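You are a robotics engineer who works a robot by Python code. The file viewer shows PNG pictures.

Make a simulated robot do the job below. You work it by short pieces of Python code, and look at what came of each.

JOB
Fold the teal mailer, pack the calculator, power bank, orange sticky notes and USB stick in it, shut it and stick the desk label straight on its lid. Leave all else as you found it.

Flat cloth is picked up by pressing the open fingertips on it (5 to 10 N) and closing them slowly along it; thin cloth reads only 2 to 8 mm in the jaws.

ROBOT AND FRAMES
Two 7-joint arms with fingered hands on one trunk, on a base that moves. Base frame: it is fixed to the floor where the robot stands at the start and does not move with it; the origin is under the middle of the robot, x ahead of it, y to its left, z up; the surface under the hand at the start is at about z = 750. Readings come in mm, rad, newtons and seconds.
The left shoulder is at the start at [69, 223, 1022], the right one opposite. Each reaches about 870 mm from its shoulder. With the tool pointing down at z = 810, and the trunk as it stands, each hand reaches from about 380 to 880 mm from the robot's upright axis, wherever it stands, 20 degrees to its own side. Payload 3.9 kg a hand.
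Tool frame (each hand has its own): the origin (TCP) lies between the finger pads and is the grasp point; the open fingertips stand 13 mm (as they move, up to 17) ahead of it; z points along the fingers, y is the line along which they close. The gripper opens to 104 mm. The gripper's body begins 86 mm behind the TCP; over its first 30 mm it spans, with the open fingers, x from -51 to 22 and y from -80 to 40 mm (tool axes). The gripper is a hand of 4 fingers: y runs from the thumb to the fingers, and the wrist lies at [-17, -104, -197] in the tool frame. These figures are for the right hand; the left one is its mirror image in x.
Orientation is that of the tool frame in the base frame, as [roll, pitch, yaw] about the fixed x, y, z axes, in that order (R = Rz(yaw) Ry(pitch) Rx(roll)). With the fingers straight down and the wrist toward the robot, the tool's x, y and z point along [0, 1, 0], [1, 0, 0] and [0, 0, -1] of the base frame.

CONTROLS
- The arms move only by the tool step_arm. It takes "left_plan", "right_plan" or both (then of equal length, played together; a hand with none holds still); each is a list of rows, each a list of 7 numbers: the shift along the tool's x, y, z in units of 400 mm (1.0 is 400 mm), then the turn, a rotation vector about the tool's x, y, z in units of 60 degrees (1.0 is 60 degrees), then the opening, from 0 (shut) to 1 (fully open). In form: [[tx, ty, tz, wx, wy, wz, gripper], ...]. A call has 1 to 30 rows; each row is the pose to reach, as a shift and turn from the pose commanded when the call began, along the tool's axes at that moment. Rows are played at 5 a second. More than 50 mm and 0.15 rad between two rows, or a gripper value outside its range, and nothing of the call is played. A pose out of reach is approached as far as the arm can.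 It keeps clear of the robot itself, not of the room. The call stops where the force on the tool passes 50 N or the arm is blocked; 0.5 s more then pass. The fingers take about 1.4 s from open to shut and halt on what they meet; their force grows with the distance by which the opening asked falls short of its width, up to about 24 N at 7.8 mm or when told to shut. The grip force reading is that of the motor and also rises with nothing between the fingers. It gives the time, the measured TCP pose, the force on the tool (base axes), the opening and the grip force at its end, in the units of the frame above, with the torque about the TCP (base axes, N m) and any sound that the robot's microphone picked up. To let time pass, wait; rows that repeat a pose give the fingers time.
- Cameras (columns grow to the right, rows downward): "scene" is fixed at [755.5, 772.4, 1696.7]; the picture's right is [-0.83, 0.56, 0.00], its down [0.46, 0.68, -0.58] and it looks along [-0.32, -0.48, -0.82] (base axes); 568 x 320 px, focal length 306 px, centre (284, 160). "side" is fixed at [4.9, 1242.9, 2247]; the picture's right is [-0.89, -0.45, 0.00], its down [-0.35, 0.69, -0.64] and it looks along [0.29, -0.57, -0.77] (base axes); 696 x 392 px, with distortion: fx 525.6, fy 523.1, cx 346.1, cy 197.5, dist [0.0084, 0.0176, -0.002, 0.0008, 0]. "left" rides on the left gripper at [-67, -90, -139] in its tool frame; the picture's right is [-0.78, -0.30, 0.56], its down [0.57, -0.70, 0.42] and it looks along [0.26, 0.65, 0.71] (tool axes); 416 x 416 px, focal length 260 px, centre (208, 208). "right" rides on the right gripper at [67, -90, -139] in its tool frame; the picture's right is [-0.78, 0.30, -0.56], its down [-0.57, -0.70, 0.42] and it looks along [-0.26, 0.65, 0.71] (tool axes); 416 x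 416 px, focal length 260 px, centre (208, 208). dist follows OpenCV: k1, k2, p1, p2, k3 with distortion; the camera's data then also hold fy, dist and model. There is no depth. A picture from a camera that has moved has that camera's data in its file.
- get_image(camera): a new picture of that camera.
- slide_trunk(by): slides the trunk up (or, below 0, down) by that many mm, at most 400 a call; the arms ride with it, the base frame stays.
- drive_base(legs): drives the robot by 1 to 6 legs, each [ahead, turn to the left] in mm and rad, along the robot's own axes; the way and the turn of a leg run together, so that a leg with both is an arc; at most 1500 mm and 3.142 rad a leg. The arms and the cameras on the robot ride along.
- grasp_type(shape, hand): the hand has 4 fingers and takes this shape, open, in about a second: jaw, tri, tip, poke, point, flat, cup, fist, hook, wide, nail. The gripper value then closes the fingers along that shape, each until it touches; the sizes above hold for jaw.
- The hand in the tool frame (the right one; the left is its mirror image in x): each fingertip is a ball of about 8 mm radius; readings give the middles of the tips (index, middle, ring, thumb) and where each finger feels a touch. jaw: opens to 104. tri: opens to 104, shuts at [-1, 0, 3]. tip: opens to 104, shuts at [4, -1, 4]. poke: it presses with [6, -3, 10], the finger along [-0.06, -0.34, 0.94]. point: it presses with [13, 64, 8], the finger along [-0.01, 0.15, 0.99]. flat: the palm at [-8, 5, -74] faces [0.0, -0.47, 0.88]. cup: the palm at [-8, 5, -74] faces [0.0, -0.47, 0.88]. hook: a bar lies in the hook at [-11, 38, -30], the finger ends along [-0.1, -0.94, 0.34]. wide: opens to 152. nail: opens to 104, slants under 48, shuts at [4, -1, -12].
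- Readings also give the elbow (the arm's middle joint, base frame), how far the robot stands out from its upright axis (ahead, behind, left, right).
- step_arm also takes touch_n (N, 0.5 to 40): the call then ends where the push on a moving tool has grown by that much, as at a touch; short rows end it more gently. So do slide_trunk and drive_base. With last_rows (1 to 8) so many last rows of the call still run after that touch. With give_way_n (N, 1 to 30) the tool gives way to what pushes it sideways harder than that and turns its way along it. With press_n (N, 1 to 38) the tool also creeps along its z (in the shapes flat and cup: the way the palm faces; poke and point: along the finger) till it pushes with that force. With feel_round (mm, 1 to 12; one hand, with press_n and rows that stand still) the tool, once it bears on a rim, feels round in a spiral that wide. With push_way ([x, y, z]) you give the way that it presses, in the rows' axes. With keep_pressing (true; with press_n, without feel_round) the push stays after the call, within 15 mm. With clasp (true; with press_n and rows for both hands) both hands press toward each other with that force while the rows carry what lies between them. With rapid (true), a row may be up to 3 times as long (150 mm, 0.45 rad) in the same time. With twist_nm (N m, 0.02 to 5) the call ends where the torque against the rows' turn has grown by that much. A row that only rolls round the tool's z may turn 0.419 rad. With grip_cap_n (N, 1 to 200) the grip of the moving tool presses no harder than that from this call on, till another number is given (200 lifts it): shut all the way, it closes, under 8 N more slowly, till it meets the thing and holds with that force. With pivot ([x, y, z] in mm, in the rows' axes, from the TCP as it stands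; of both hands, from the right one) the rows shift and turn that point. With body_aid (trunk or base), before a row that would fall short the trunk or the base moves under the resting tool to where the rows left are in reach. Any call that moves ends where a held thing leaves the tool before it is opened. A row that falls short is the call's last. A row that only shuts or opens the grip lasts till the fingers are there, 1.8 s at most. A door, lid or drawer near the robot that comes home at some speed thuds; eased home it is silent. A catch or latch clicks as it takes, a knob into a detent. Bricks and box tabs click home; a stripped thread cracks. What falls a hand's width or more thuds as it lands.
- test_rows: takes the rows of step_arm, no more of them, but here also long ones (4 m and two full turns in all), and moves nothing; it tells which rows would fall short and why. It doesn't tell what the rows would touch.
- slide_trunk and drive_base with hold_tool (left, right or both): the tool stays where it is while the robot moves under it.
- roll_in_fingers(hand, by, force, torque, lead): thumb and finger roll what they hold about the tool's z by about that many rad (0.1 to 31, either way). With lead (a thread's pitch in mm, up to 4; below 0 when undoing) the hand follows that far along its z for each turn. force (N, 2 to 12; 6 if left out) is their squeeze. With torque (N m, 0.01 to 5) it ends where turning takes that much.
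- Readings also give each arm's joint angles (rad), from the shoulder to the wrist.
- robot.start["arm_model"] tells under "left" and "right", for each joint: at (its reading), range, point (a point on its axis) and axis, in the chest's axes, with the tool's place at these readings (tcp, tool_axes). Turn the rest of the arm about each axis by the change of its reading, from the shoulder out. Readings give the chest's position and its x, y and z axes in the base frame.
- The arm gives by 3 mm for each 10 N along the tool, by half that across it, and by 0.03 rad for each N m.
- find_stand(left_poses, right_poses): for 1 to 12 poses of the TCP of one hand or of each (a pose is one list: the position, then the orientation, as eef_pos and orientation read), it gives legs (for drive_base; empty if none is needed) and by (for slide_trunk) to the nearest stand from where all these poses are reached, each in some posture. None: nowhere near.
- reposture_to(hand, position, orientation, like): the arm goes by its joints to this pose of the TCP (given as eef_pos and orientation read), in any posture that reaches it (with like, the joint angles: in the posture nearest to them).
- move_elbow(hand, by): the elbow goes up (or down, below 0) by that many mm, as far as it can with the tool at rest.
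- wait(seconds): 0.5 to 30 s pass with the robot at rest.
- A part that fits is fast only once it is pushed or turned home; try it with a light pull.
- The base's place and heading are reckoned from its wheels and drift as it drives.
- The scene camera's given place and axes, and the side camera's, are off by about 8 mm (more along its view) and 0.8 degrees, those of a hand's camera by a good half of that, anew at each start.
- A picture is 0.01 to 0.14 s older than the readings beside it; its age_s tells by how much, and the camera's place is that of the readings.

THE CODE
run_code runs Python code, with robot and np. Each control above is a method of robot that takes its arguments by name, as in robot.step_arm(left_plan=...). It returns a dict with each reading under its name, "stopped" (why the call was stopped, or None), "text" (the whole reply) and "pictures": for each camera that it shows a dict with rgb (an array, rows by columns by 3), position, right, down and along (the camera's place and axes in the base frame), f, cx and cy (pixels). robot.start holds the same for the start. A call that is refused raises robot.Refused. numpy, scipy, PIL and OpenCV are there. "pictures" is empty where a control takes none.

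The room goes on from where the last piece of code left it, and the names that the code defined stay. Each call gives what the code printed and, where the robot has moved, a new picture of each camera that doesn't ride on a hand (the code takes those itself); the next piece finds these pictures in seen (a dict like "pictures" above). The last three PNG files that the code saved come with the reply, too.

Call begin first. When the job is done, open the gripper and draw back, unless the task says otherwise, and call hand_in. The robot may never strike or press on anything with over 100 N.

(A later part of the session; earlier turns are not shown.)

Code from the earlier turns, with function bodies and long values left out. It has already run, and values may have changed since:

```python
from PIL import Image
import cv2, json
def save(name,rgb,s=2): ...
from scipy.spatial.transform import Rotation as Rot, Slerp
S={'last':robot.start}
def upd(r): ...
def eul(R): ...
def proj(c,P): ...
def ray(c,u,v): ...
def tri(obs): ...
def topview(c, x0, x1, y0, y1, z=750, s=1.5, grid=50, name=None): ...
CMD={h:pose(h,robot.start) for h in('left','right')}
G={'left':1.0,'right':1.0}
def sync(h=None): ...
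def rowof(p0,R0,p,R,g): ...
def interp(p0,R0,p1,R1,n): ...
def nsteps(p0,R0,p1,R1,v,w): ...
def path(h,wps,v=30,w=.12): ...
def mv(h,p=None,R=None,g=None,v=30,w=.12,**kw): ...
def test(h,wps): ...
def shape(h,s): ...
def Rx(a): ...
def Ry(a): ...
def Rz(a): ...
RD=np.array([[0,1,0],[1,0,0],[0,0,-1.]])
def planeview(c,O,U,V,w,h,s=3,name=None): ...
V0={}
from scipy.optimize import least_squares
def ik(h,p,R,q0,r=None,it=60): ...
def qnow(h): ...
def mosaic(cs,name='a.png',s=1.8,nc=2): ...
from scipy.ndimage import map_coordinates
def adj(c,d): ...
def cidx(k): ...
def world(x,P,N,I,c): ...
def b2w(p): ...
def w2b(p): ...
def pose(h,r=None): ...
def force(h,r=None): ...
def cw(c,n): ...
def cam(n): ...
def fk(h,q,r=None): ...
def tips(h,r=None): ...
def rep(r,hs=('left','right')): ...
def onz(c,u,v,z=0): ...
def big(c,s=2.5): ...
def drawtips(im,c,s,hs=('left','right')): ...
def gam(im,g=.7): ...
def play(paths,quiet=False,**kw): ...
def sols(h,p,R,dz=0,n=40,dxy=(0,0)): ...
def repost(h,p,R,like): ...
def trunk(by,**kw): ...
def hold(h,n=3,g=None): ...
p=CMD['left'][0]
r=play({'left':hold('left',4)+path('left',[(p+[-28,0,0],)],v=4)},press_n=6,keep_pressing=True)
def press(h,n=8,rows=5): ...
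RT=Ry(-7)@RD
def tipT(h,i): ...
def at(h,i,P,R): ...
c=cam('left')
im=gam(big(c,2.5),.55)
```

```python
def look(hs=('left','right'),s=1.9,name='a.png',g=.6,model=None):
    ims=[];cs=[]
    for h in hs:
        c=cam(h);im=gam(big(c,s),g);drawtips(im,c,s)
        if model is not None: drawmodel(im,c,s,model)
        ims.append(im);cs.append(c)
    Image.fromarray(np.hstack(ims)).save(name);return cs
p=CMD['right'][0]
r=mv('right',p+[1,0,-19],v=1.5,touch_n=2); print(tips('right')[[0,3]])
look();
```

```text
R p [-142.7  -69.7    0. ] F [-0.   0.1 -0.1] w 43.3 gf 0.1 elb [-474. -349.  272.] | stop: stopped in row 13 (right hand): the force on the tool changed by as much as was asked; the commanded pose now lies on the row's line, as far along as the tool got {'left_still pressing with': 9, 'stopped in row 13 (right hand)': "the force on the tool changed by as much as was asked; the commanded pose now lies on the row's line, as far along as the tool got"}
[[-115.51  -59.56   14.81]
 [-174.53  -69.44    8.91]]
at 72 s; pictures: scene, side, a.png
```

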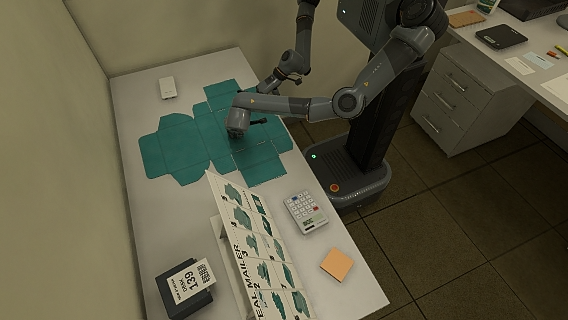

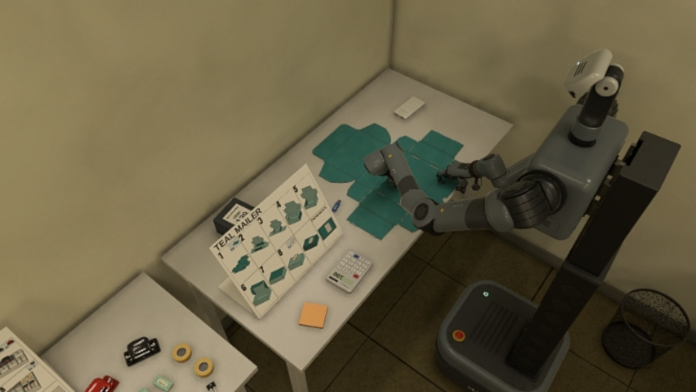

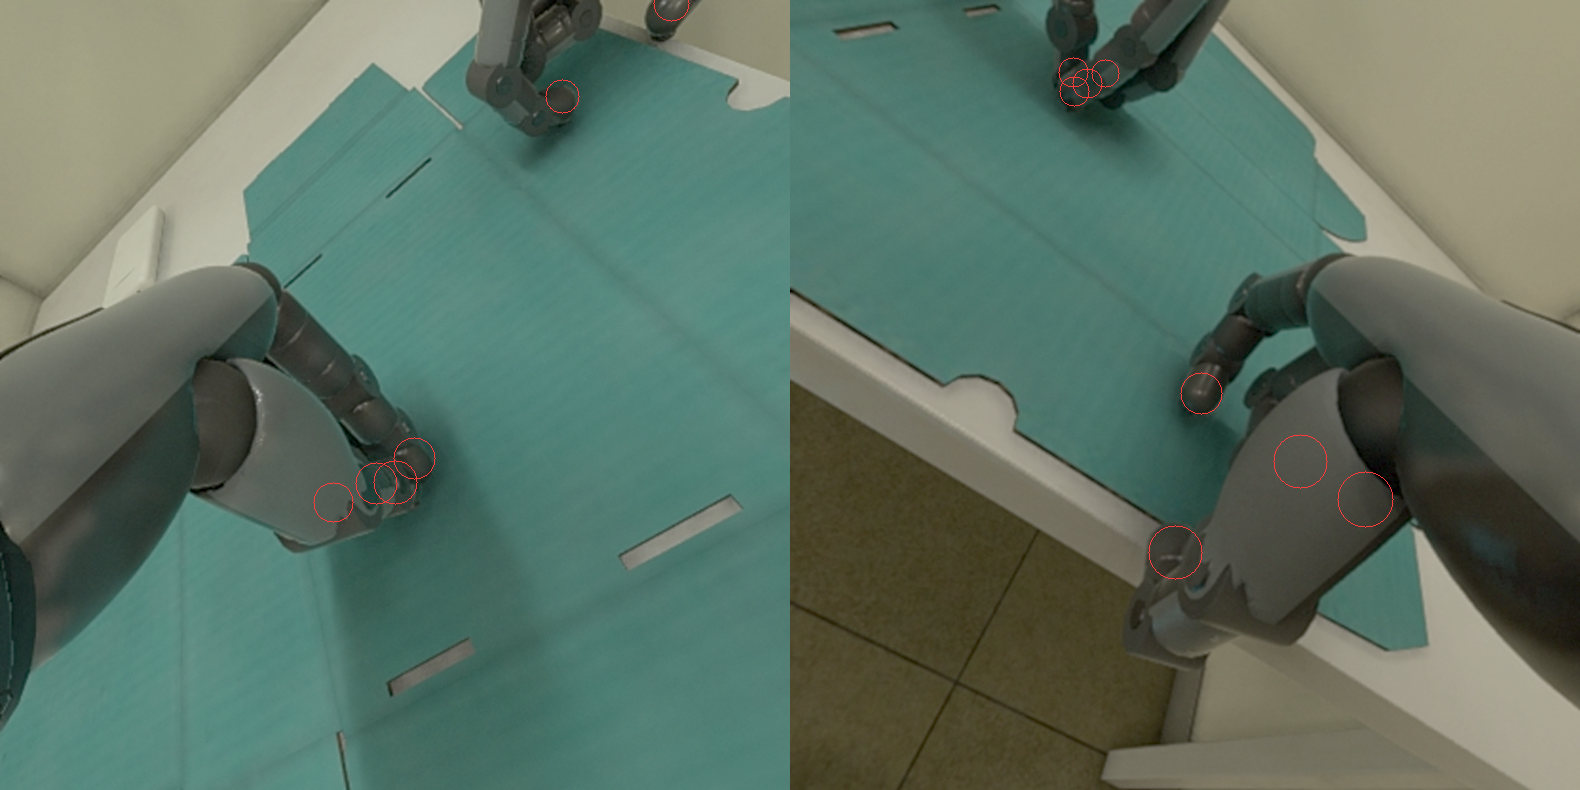

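```python
r=play({'right':hold('right',5)},press_n=2.5); print(tips('right')[[0,3]])
for k in range(4):
    p=CMD['right'][0]
    r=mv('right',p+[4,0,0],v=2,press_n=2.5); print(tips('right')[3])
look();
```

```text
R p [-142.8  -69.7   -0.3] F [1.2 0.6 1.9] w 43.1 gf 0.2 elb [-474. -349.  272.] | stop: None {'left_mean force': [-0.59, 1.46, 8.32], 'left_still pressing with': 9, 'right_mean force': [-0.53, 0.07, 2.67], 'right_touch': [None, None, None, [4.5, -29.4, -5.1]]}
[[-115.59  -59.49   14.46]
 [-175.18  -69.66    9.91]]
R p [-138.9  -70.6   -1.7] F [-1.  -0.5  3.3] w 43.6 gf 0.1 elb [-470. -346.  274.] | stop: None {'left_still pressing with': 9, 'right_touch': [None, None, None, [3.9, -31.5, -5.2]]}
[-171.25  -70.58    8.55]
R p [-135.8  -69.9    0.2] F [-3.9 -0.4  3.2] w 43.2 gf 0.1 elb [-469. -346.  270.] | stop: None {'left_still pressing with': 9, 'right_touch': [None, None, None, [-0.9, -28.7, -3.8]]}
[-168.13  -69.84   10.45]
R p [-133.4  -71.5   -0.8] F [-5.4 -1.   2.2] w 43.5 gf 0.1 elb [-467. -351.  274.] | stop: None {'left_still pressing with': 9, 'right_touch': [None, None, None, [-2.4, -27.8, -5.3]]}
[-165.7   -71.36    9.51]
R p [-128.2  -71.5    1.1] F [-4.8 -1.2  0.8] w 43.3 gf 0.1 elb [-468. -345.  275.] | stop: None {'left_still pressing with': 9, 'right_touch': [None, None, None, [-3.8, -26.0, -4.9]]}
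[-160.53  -70.47   10.44]
at 76 s; pictures: scene, side, a.png
```

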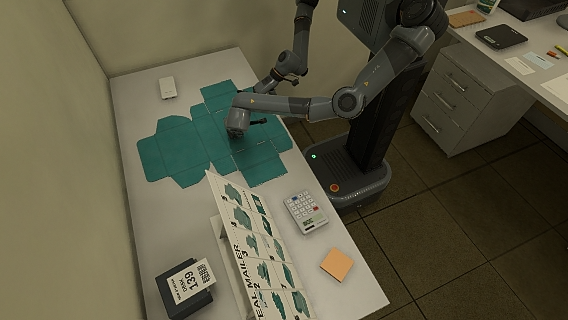

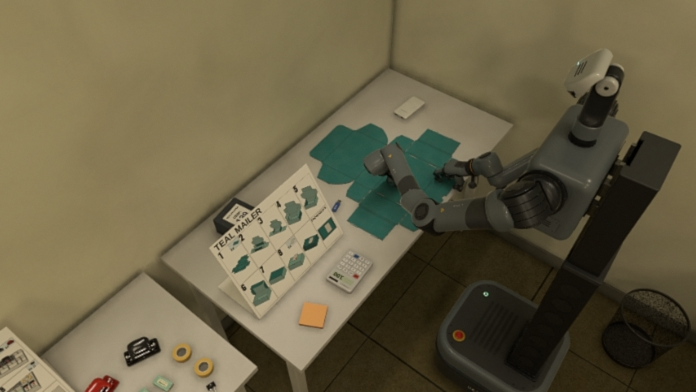

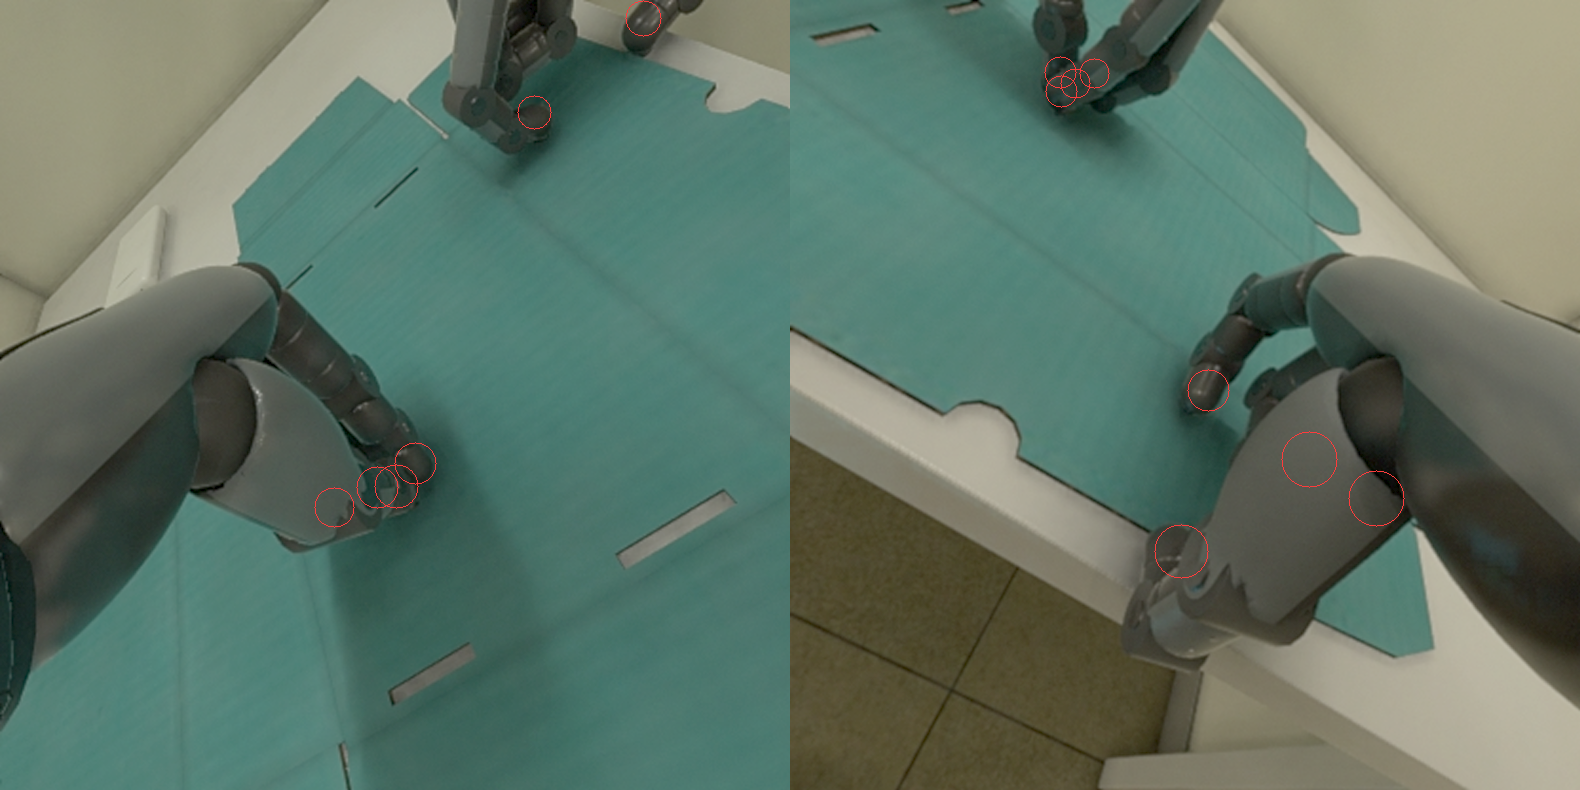

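```python
p=CMD['right'][0]
r=mv('right',p+[2,0,8],v=2); print(tips('right')[3])
look();
ims=[gam(topview(cw(V0[k],'right'),-180,410,-310,20,z=2,s=2.4,grid=20),.7) for k in('r0','r1')]
Image.fromarray(np.hstack(ims)).save('b.png')
```

```text
R p [-126.6  -70.5    7.1] F [-4.  -0.4 -0.8] w 42.9 gf 0.1 elb [-466. -348.  269.] | stop: None {'left_still pressing with': 9, 'right_touch': [None, None, None, [-4.4, -25.1, -3.6]]}
[-159.    -69.54   16.37]
at 77 s; pictures: scene, side, a.png, b.png
```

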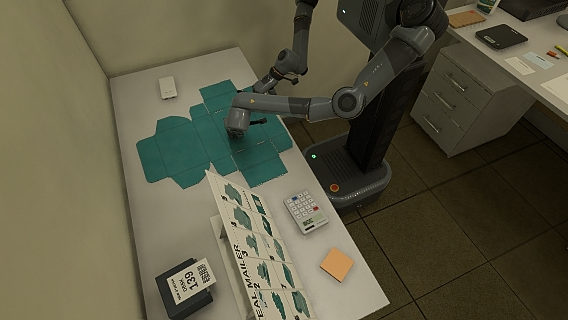

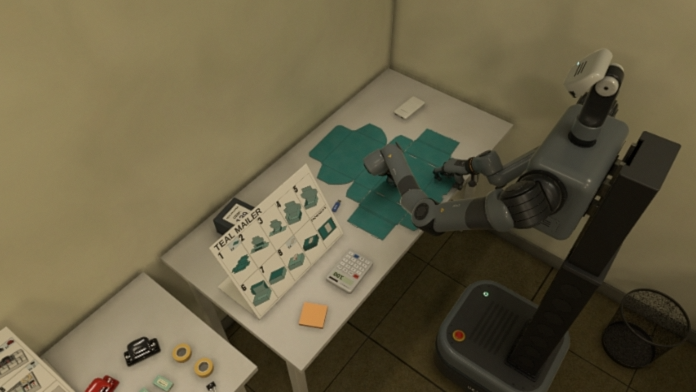

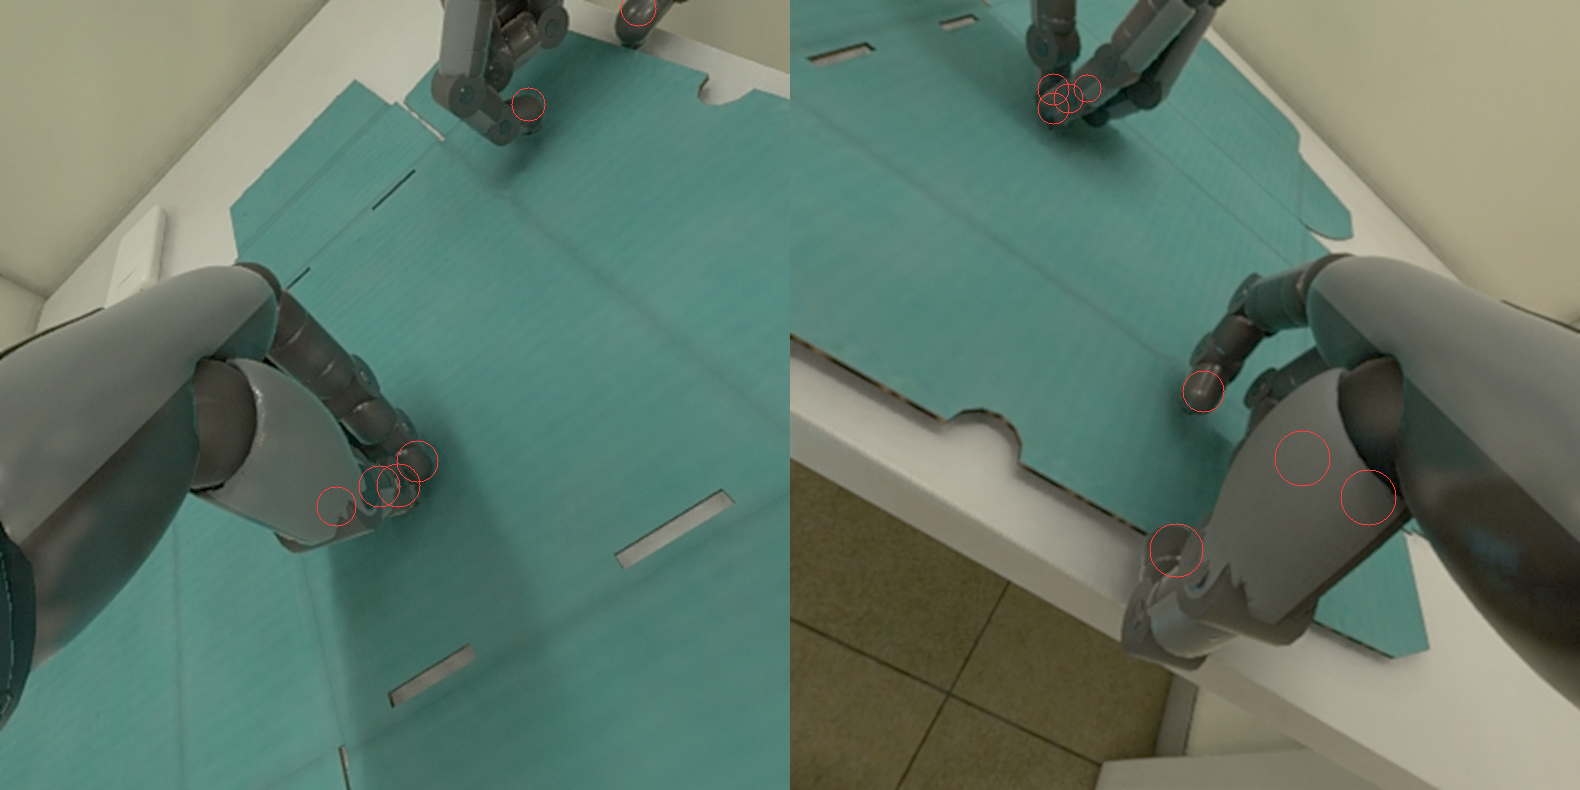

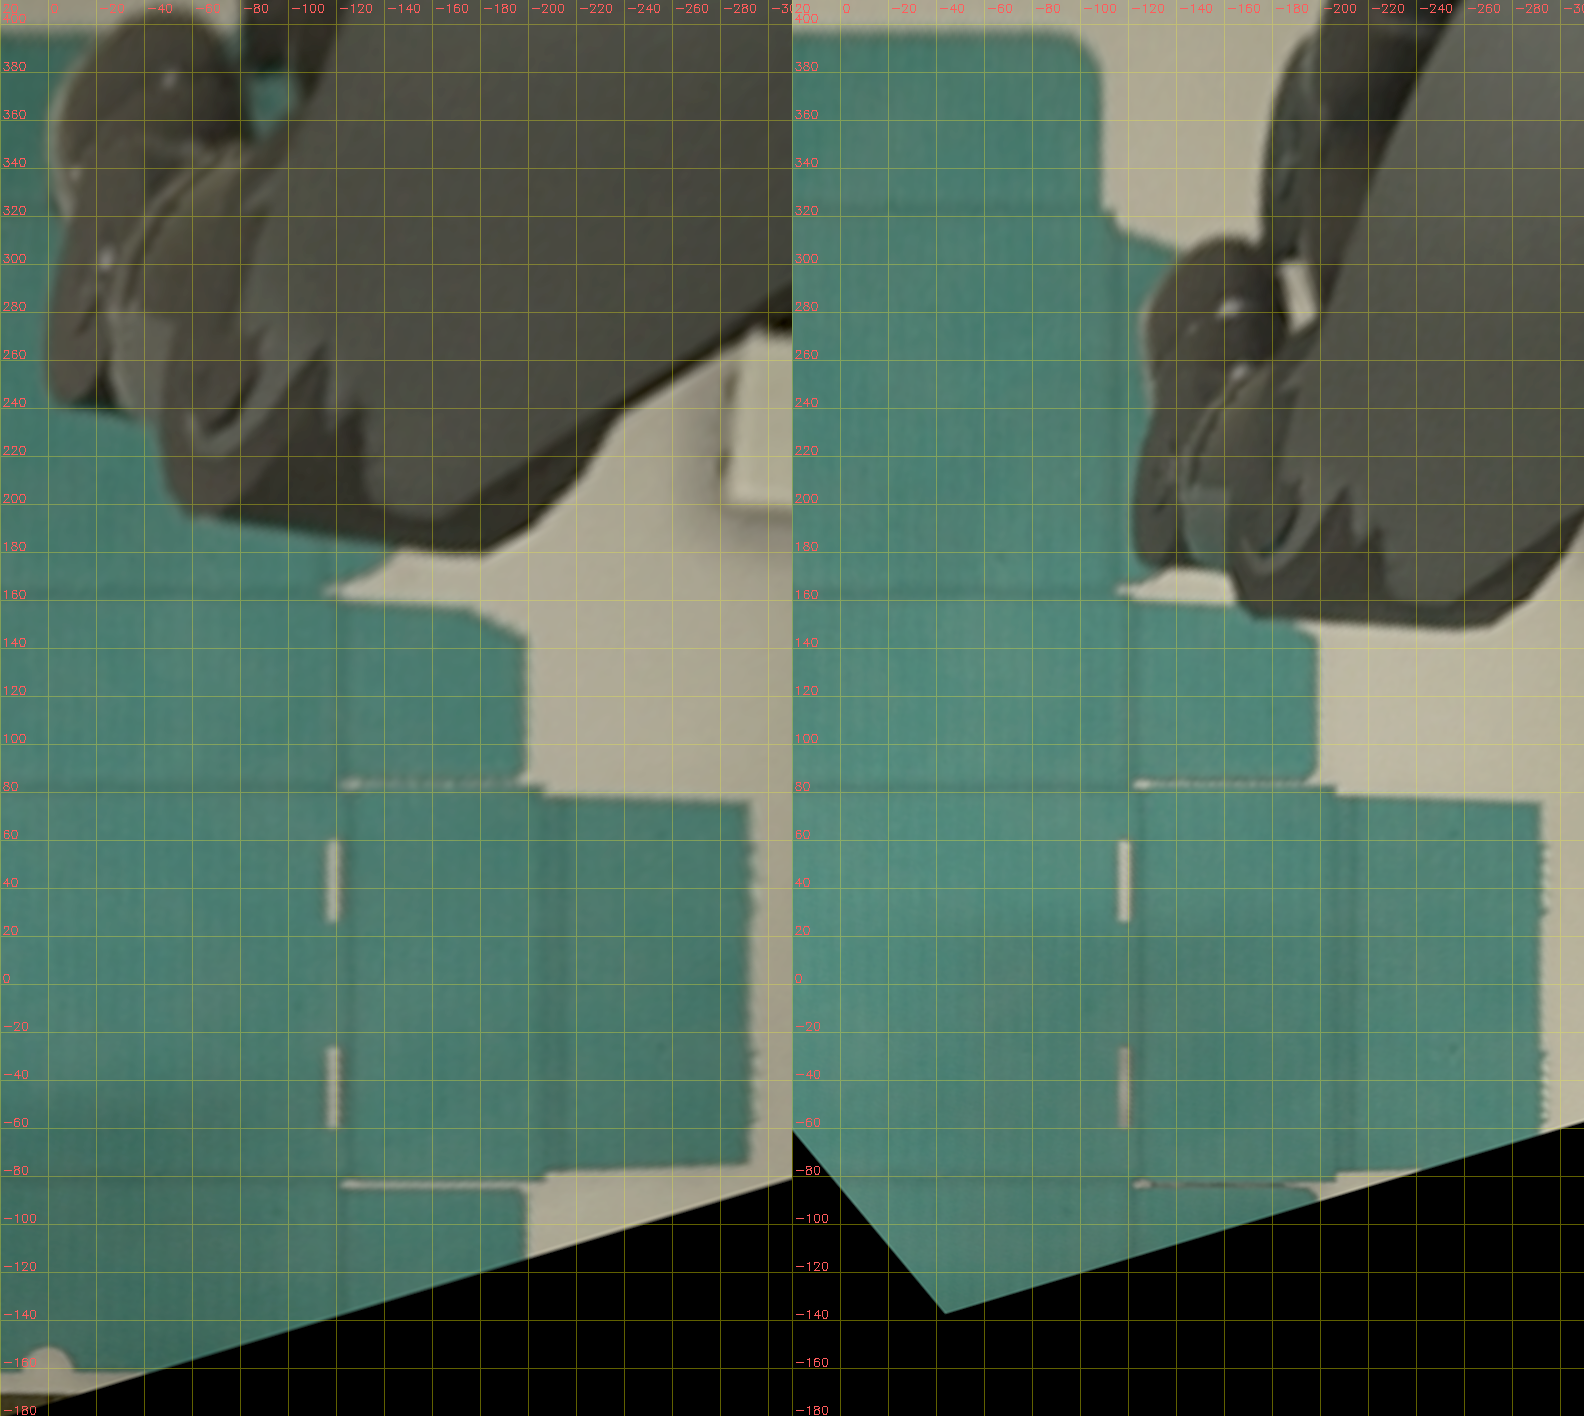

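```python
# panels: name -> (parent, hinge point, hinge axis (positive folds up), polygon in flat coords)
PAN={'base':(None,None,None,[(-82,-126),(82,-126),(82,126),(-82,126)]),
'F':('base',(-82,0),(0,1),[(-82,-123),(-162,-123),(-162,123),(-82,123)]),
'B':('base',(82,0),(0,-1),[(82,-123),(162.5,-123),(162.5,123),(82,123)]),
'lid':('B',(163,0),(0,-1),[(163,-115),(323,-115),(323,115),(163,115)]),
'tuck':('lid',(323,0),(0,-1),[(323,-109.5),(379,-109.5),(392,-104),(397,-92),(397,92),(392,104),(379,109.5),(323,109.5)])}
for n,s_ in(('L',1),('R',-1)):
    def m_(l):return [(a,b*s_) for a,b in l]
    PAN['eF'+n]=('F',(0,123*s_),(s_,0),m_([(-85,123),(-85,195),(-90,199.5),(-145,199.5),(-157,175),(-160,123)]))
    PAN['eB'+n]=('B',(0,123*s_),(s_,0),m_([(85,123),(85,195),(90,199.5),(145,199.5),(157,175),(160,123)]))
    PAN['o'+n]=('base',(0,126*s_),(s_,0),m_([(-82,126),(82,126),(82,207),(-82,207)]))
    PAN['s'+n]=('o'+n,(0,207*s_),(s_,0),m_([(-78.5,207),(78.5,207),(78.5,214),(-78.5,214)]))
    PAN['i'+n]=('s'+n,(0,214*s_),(s_,0),m_([(-78.5,214),(78.5,214),(75.2,292.3),(-75.2,292.3)]))
    PAN['d'+n]=('lid',(0,115*s_),(s_,0),m_([(166,115),(168,128),(176,143),(190,158),(210,173),(234,186.3),(291,186.3),(315,115)]))
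M={k:0. for k in PAN if k!='base'};M.update(x=0.,y=0.,th=0.)
def frames(M):
    T={}
    for k,(par,hp,ax,_) in PAN.items():
        if par is None:T[k]=(Rz(M['th']),np.array([M['x'],M['y'],1.5]))
        else:
            R0,t0=T[par];Rl=Rot.from_rotvec(np.radians(M[k])*np.array([*ax,0.])).as_matrix();p=np.array([*hp,0.])
            T[k]=(R0@Rl,t0+R0@(p-Rl@p))
    return T
def pp(k,a,b,n=0,M_=None,T=None):
    R,t=(T or frames(M_ or M))[k];return R@np.array([a,b,n],float)+t
def polys(M):
    T=frames(M);return {k:np.c_[np.array(v[3],float),np.zeros(len(v[3]))]@T[k][0].T+T[k][1] for k,v in PAN.items()},T
from matplotlib.path import Path as MPath
PPATH={k:MPath(np.array(v[3],float)) for k,v in PAN.items()}
def hidden(c,P,T,tol=3):
    o=np.array(c['position']);hid=np.zeros(len(P),bool)
    for k,(R,t) in T.items():
        ol=(o-t)@R;Pl=(P-t)@R;d=Pl-ol
        with np.errstate(all='ignore'):s=-ol[2]/d[:,2]
        L=np.linalg.norm(d,axis=1);ok=(s>0)&((1-s)*L>tol)&(np.abs(Pl[:,2])>.5)
        q=np.nan_to_num(ol[:2]+s[:,None]*d[:,:2]);hid|=ok&PPATH[k].contains_points(q)
    return hid
def samples(step):
    out=[]
    for k,v in PAN.items():
        P=np.array(v[3],float);cen=P.mean(0)
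        for a,b in zip(P,np.roll(P,-1,0)):
            L=np.linalg.norm(b-a);t=(b-a)/L;n=np.array([t[1],-t[0]]);n*=np.sign(n@((a+b)/2-cen))
            for u in (np.arange(max(1,int(L/step)))+.5)/max(1,int(L/step)):
                q=a+(b-a)*u;free=not any(PPATH[j].contains_point(q+1.2*n) for j in PAN)
                out.append((k,q,t,n,free))
    return out
SM=samples(9);SD=samples(2.5)
def pack(SM):return (np.array([list(PAN).index(s[0]) for s in SM]),np.c_[[s[1] for s in SM],np.zeros(len(SM))],np.c_[[s[2] for s in SM],np.zeros(len(SM))],np.c_[[s[3] for s in SM],np.zeros(len(SM))],np.array([s[4] for s in SM]))
SM=pack(SM);SD=pack(SD)
def wpts(T,A):
    Rs=np.array([T[k][0] for k in PAN])[A[0]];ts=np.array([T[k][1] for k in PAN])[A[0]]
    f=lambda v:np.einsum('nij,nj->ni',Rs,v)
    return f(A[1])+ts,f(A[2]),f(A[3])
def drawmodel(im,c,s,M):
    T=frames(M);P,_,_=wpts(T,SD);ok=((P-c['position'])@c['along']>30)&~hidden(c,P,T)
    for u,v in proj(c,P[ok])*s:
        if 0<=u<im.shape[1]-1 and 0<=v<im.shape[0]-1:im[int(v):int(v)+2,int(u):int(u)+2]=(255,230,0)
def fit(cs,keys,rngs=(14,8,5,3),verbose=True,inner=True):
    keys=list(keys)
    for rg in rngs:
        T=frames(M);P,Tn,N=wpts(T,SM);obs=[]
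        for c in cs:
            im=c['rgb'].astype(float);Hh,Ww=im.shape[:2];dep=(P-c['position'])@c['along']
            idx=np.where((dep>40)&~hidden(c,P,T))[0]
            a=proj(c,P[idx]);t=proj(c,P[idx]+Tn[idx])-a;t/=np.linalg.norm(t,axis=1)[:,None]+1e-9
            n=np.c_[t[:,1],-t[:,0]];n*=np.sign(((proj(c,P[idx]+N[idx])-a)*n).sum(1))[:,None]
            keep=[];uvs=[]
            for j,i in enumerate(idx):
                rp=max(1.5,rg*c['f']/dep[i]);ts=np.arange(-rp-2,rp+2.01,.25);uv=a[j]+ts[:,None]*n[j]
                if uv.min()<1 or uv[:,0].max()>Ww-1 or uv[:,1].max()>Hh-1:continue
                rr,gg=[map_coordinates(im[...,q],[uv[:,1]-.5,uv[:,0]-.5],order=1) for q in(0,1)]
                teal=(gg>1.35*rr)&(gg-rr>14)
                if not teal[0]:continue
                if rr[-1]>70 and not teal[-1]:
                    m=np.argmax(rr>(rr[0]+min(rr[-1],rr[np.argmin(teal):][:12].max()))/2)
                    if abs(ts[m])<=rp:keep.append(i);uvs.append(uv[m]-.125*n[j])
                elif inner and teal[-1] and SM[4][i] and rg<=8:
                    d=np.abs(gg[6:]-gg[:-6]);m=np.argmax(d)
                    if d[m]>9 and abs(ts[m+3])<=rp:keep.append(i);uvs.append(uv[m+3])
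            obs.append((c,np.array(keep,int),np.array(uvs)))
        v0=np.array([M[k] for k in keys])
        def res(v):
            P,Tn,N=wpts(frames({**M,**dict(zip(keys,v))}),SM);out=[(v-v0)/15]
            for c,kp,uvs in obs:
                if len(kp)==0:continue
                a=proj(c,P[kp]);t=proj(c,P[kp]+Tn[kp])-a;t/=np.linalg.norm(t,axis=1)[:,None]+1e-9;d=uvs-a
                dep=(P[kp]-c['position'])@c['along'];sg=np.hypot(.3,1.2*c['f']/dep)
                out.append((d[:,0]*t[:,1]-d[:,1]*t[:,0])/sg)
            return np.concatenate(out)
        s=least_squares(res,v0,loss='cauchy' if rg<=5 else 'soft_l1');M.update(dict(zip(keys,map(float,s.x))))
    if verbose:
        sd=np.sqrt(np.diag(np.linalg.inv(s.jac.T@s.jac)))
        print(' '.join(f'{k}={M[k]:.1f}±{e:.1f}' for k,e in zip(keys,sd)),'n',[len(o[1]) for o in obs],'med',round(float(np.median(np.abs(s.fun))),2))
def allcams():return [cam(n) for n in('left','right','scene','side')]
def show(cs,name='a.png',model=True,g=.6):
    top=[];bot=[]
    for c in cs[:2]:
        im=gam(big(c,1.9),g);drawtips(im,c,1.9)
        if model:drawmodel(im,c,1.9,M)
        top.append(im[:790,:790])
    for c in cs[2:4]:
        u,v=proj(c,[M['x']+40,M['y'],60])[0];s=3.6 if c['f']<400 else 3.4;w=790/s
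        c2=dict(c);c2['cx']=c['cx']-(u-w/2);c2['cy']=c['cy']-(v-w/2)
        A=np.array([[s,0,-(u-w/2)*s+(s-1)/2],[0,s,-(v-w/2)*s+(s-1)/2]])
        im=gam(cv2.warpAffine(np.ascontiguousarray(c['rgb']),A,(790,790),flags=cv2.INTER_CUBIC),g);drawtips(im,c2,s)
        if model:drawmodel(im,c2,s,M)
        bot.append(im[45:745])
    Image.fromarray(np.vstack([np.hstack(top)]+([np.hstack(bot)] if bot else []))).save(name)
M.update(th=3,x=4,F=4);cs=allcams();fit(cs,['x','y','th','F']);show(cs)
```

```text
Traceback (most recent call last):
  File "code23", line 29, in <module>
    from matplotlib.path import Path as MPath
ModuleNotFoundError: No module named 'matplotlib'
at 77 s; pictures: none, as the robot has not moved
```

```python
class MPath:
    def __init__(s,P):s.P=P;s.Q=np.roll(P,-1,0)
    def contains_points(s,q):
        x=q[:,0:1];y=q[:,1:2];P,Q=s.P,s.Q
        with np.errstate(all='ignore'):
            cr=((P[:,1]>y)!=(Q[:,1]>y))&(x<(Q[:,0]-P[:,0])*(y-P[:,1])/(Q[:,1]-P[:,1])+P[:,0])
        return cr.sum(1)%2==1
    def contains_point(s,q):return s.contains_points(np.array([q]))[0]
PPATH={k:MPath(np.array(v[3],float)) for k,v in PAN.items()}
def hidden(c,P,T,tol=3):
    o=np.array(c['position']);hid=np.zeros(len(P),bool)
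    for k,(R,t) in T.items():
        ol=(o-t)@R;Pl=(P-t)@R;d=Pl-ol
        with np.errstate(all='ignore'):s=-ol[2]/d[:,2]
        L=np.linalg.norm(d,axis=1);ok=(s>0)&((1-s)*L>tol)&(np.abs(Pl[:,2])>.5)
        q=np.nan_to_num(ol[:2]+s[:,None]*d[:,:2]);hid|=ok&PPATH[k].contains_points(q)
    return hid
def samples(step):
    out=[]
    for k,v in PAN.items():
        P=np.array(v[3],float);cen=P.mean(0)
        for a,b in zip(P,np.roll(P,-1,0)):
            L=np.linalg.norm(b-a);t=(b-a)/L;n=np.array([t[1],-t[0]]);n*=np.sign(n@((a+b)/2-cen))
            for u in (np.arange(max(1,int(L/step)))+.5)/max(1,int(L/step)):
                q=a+(b-a)*u;free=not any(PPATH[j].contains_point(q+1.2*n) for j in PAN)
                out.append((k,q,t,n,free))
    return out
def pack(SM):return (np.array([list(PAN).index(s[0]) for s in SM]),np.c_[[s[1] for s in SM],np.zeros(len(SM))],np.c_[[s[2] for s in SM],np.zeros(len(SM))],np.c_[[s[3] for s in SM],np.zeros(len(SM))],np.array([s[4] for s in SM]))
SM=pack(samples(9));SD=pack(samples(2.5))
def wpts(T,A):
    Rs=np.array([T[k][0] for k in PAN])[A[0]];ts=np.array([T[k][1] for k in PAN])[A[0]]
    f=lambda v:np.einsum('nij,nj->ni',Rs,v)
    return f(A[1])+ts,f(A[2]),f(A[3])
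def drawmodel(im,c,s,M):
    T=frames(M);P,_,_=wpts(T,SD);ok=((P-c['position'])@c['along']>30)&~hidden(c,P,T)
    for u,v in proj(c,P[ok])*s:
        if 0<=u<im.shape[1]-1 and 0<=v<im.shape[0]-1:im[int(v):int(v)+2,int(u):int(u)+2]=(255,230,0)
def fit(cs,keys,rngs=(14,8,5,3),verbose=True,inner=True):
    keys=list(keys)
    for rg in rngs:
        T=frames(M);P,Tn,N=wpts(T,SM);obs=[]
        for c in cs:
            im=c['rgb'].astype(float);Hh,Ww=im.shape[:2];dep=(P-c['position'])@c['along']
            idx=np.where((dep>40)&~hidden(c,P,T))[0]
            a=proj(c,P[idx]);t=proj(c,P[idx]+Tn[idx])-a;t/=np.linalg.norm(t,axis=1)[:,None]+1e-9
            n=np.c_[t[:,1],-t[:,0]];n*=np.sign(((proj(c,P[idx]+N[idx])-a)*n).sum(1))[:,None]
            keep=[];uvs=[]
            for j,i in enumerate(idx):
                rp=max(1.5,rg*c['f']/dep[i]);ts=np.arange(-rp-2,rp+2.01,.25);uv=a[j]+ts[:,None]*n[j]
                if uv.min()<1 or uv[:,0].max()>Ww-1 or uv[:,1].max()>Hh-1:continue
                rr,gg=[map_coordinates(im[...,q],[uv[:,1]-.5,uv[:,0]-.5],order=1) for q in(0,1)]
                teal=(gg>1.35*rr)&(gg-rr>14)
                if not teal[0]:continue
                if rr[-1]>70 and not teal[-1]:
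                    m=np.argmax(rr>(rr[0]+min(rr[-1],rr[np.argmin(teal):][:12].max()))/2)
                    if abs(ts[m])<=rp:keep.append(i);uvs.append(uv[m]-.125*n[j])
                elif inner and teal[-1] and SM[4][i] and rg<=8:
                    d=np.abs(gg[6:]-gg[:-6]);m=np.argmax(d)
                    if d[m]>9 and abs(ts[m+3])<=rp:keep.append(i);uvs.append(uv[m+3])
            obs.append((c,np.array(keep,int),np.array(uvs)))
        v0=np.array([M[k] for k in keys])
        def res(v):
            P,Tn,N=wpts(frames({**M,**dict(zip(keys,v))}),SM);out=[(v-v0)/15]
            for c,kp,uvs in obs:
                if len(kp)==0:continue
                a=proj(c,P[kp]);t=proj(c,P[kp]+Tn[kp])-a;t/=np.linalg.norm(t,axis=1)[:,None]+1e-9;d=uvs-a
                dep=(P[kp]-c['position'])@c['along'];sg=np.hypot(.3,1.2*c['f']/dep)
                out.append((d[:,0]*t[:,1]-d[:,1]*t[:,0])/sg)
            return np.concatenate(out)
        s=least_squares(res,v0,loss='cauchy' if rg<=5 else 'soft_l1');M.update(dict(zip(keys,map(float,s.x))))
    if verbose:
        sd=np.sqrt(np.diag(np.linalg.inv(s.jac.T@s.jac)))
        print(' '.join(f'{k}={M[k]:.1f}±{e:.1f}' for k,e in zip(keys,sd)),'n',[len(o[1]) for o in obs],'med',round(float(np.median(np.abs(s.fun))),2))
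def allcams():return [cam(n) for n in('left','right','scene','side')]
def show(cs,name='a.png',model=True,g=.6):
    top=[];bot=[]
    for c in cs[:2]:
        im=gam(big(c,1.9),g);drawtips(im,c,1.9)
        if model:drawmodel(im,c,1.9,M)
        top.append(im[:790,:790])
    for c in cs[2:4]:
        u,v=proj(c,[M['x']+40,M['y'],60])[0];s=3.9 if c['f']<400 else 3.8;w=790/s
        c2=dict(c);c2['cx']=c['cx']-(u-w/2);c2['cy']=c['cy']-(v-w/2)
        A=np.array([[s,0,-(u-w/2)*s+(s-1)/2],[0,s,-(v-w/2)*s+(s-1)/2]])
        im=gam(cv2.warpAffine(np.ascontiguousarray(c['rgb']),A,(790,790),flags=cv2.INTER_CUBIC),g);drawtips(im,c2,s)
        if model:drawmodel(im,c2,s,M)
        bot.append(im[45:745])
    Image.fromarray(np.vstack([np.hstack(top)]+([np.hstack(bot)] if bot else []))).save(name)
M.update(th=3,x=4,F=4);cs=allcams();fit(cs,['x','y','th','F']);show(cs)
```

```text
x=7.6±0.1 y=0.2±0.2 th=2.7±0.0 F=1.8±0.4 n [67, 62, 250, 222] med 0.32
at 77 s; pictures: a.png
```

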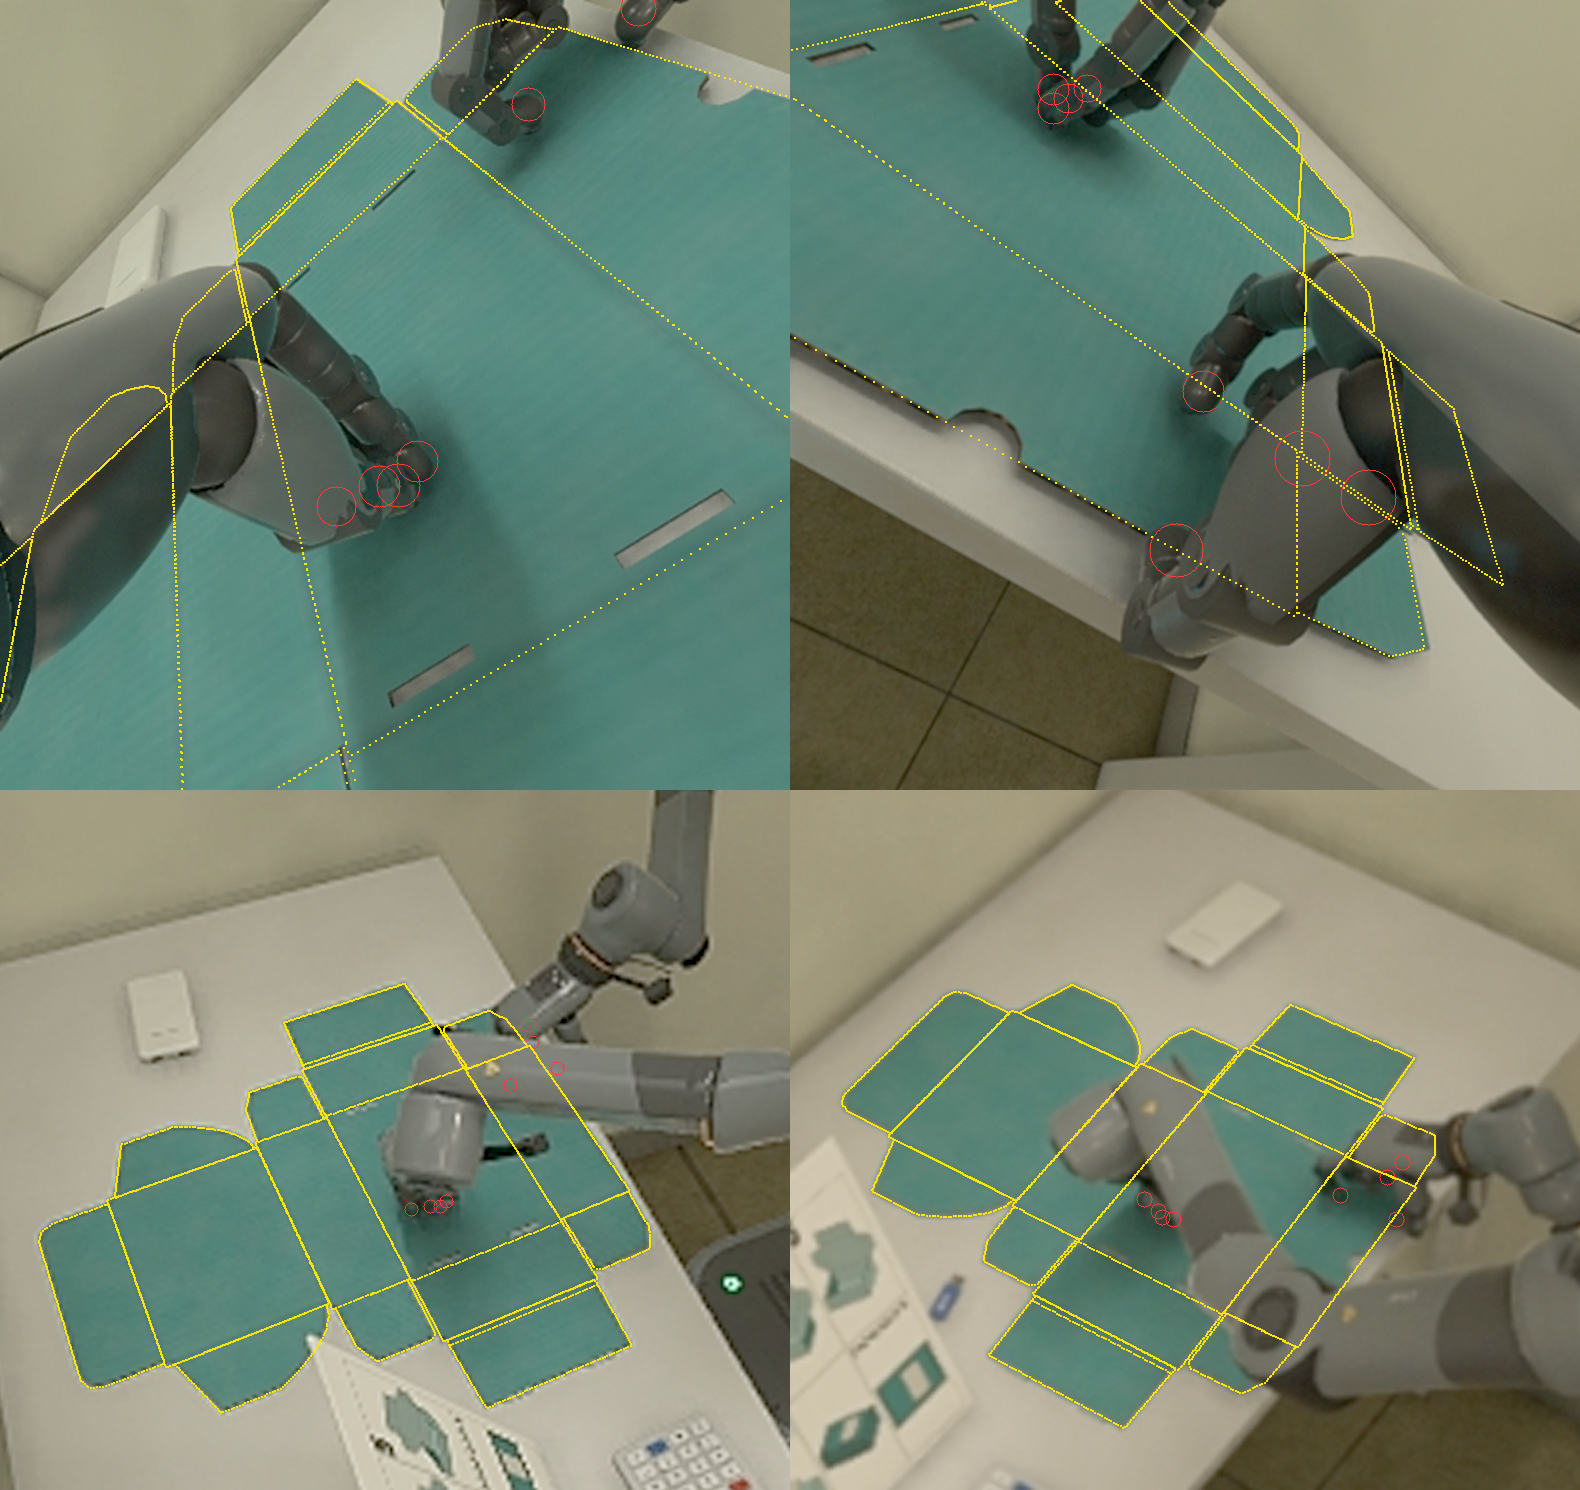

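```python
def hinge(k,M_=None):
    T=frames(M_ or M);par,hp,ax,_=PAN[k];R,t=T[par];return R@np.array([*hp,0.])+t,R@np.array([*ax,0.])
def arc(h,k,da,rot=1.,pt=None,step=4,dr=0.,hg=None):
    # swing point pt (tool frame) about hinge k by da degrees; tool turns by rot*da
    o,a=hg or hinge(k);p0,R0=CMD[h];pt=np.zeros(3) if pt is None else np.array(pt,float)
    P0=p0+R0@pt;n=max(1,int(np.ceil(abs(da)/step)));out=[]
    rad=(P0-o)-a*((P0-o)@a);rad/=np.linalg.norm(rad)
    for i in range(1,n+1):
        t=np.radians(da)*i/n;Q=Rot.from_rotvec(a*t).as_matrix();R=Rot.from_rotvec(a*t*rot).as_matrix()@R0
        out.append((o+Q@(P0+rad*dr*i/n-o)-R@pt,R,G[h]))
    return out
for k in range(3):
    r=play({'right':arc('right','F',10,step=2.5)});print(tips('right')[3])
M['F']=33;cs=allcams();fit(cs,['x','y','th','F']);show(cs)
```

```text
R p [-122.9  -68.4   17.5] F [ 0.9 -0.  -1.9] w 43.4 gf 0.0 elb [-439. -348.  276.] | stop: None {'left_still pressing with': 9}
[-151.89  -68.33   33.18]
R p [-118.   -68.2   25.6] F [ 0.7 -0.3  0.4] w 43.4 gf 0.0 elb [-403. -343.  284.] | stop: None {'left_still pressing with': 9}
[-143.81  -68.08   46.06]
R p [-112.8  -68.8   33.9] F [ 0.6 -0.6  0.4] w 43.4 gf 0.2 elb [-377. -333.  288.] | stop: None {'left_still pressing with': 9}
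[-134.77  -68.44   58.44]
x=8.1±0.1 y=0.1±0.2 th=2.9±0.0 F=-1.1±0.3 n [49, 73, 245, 222] med 0.32
at 82 s; pictures: scene, side, a.png
```

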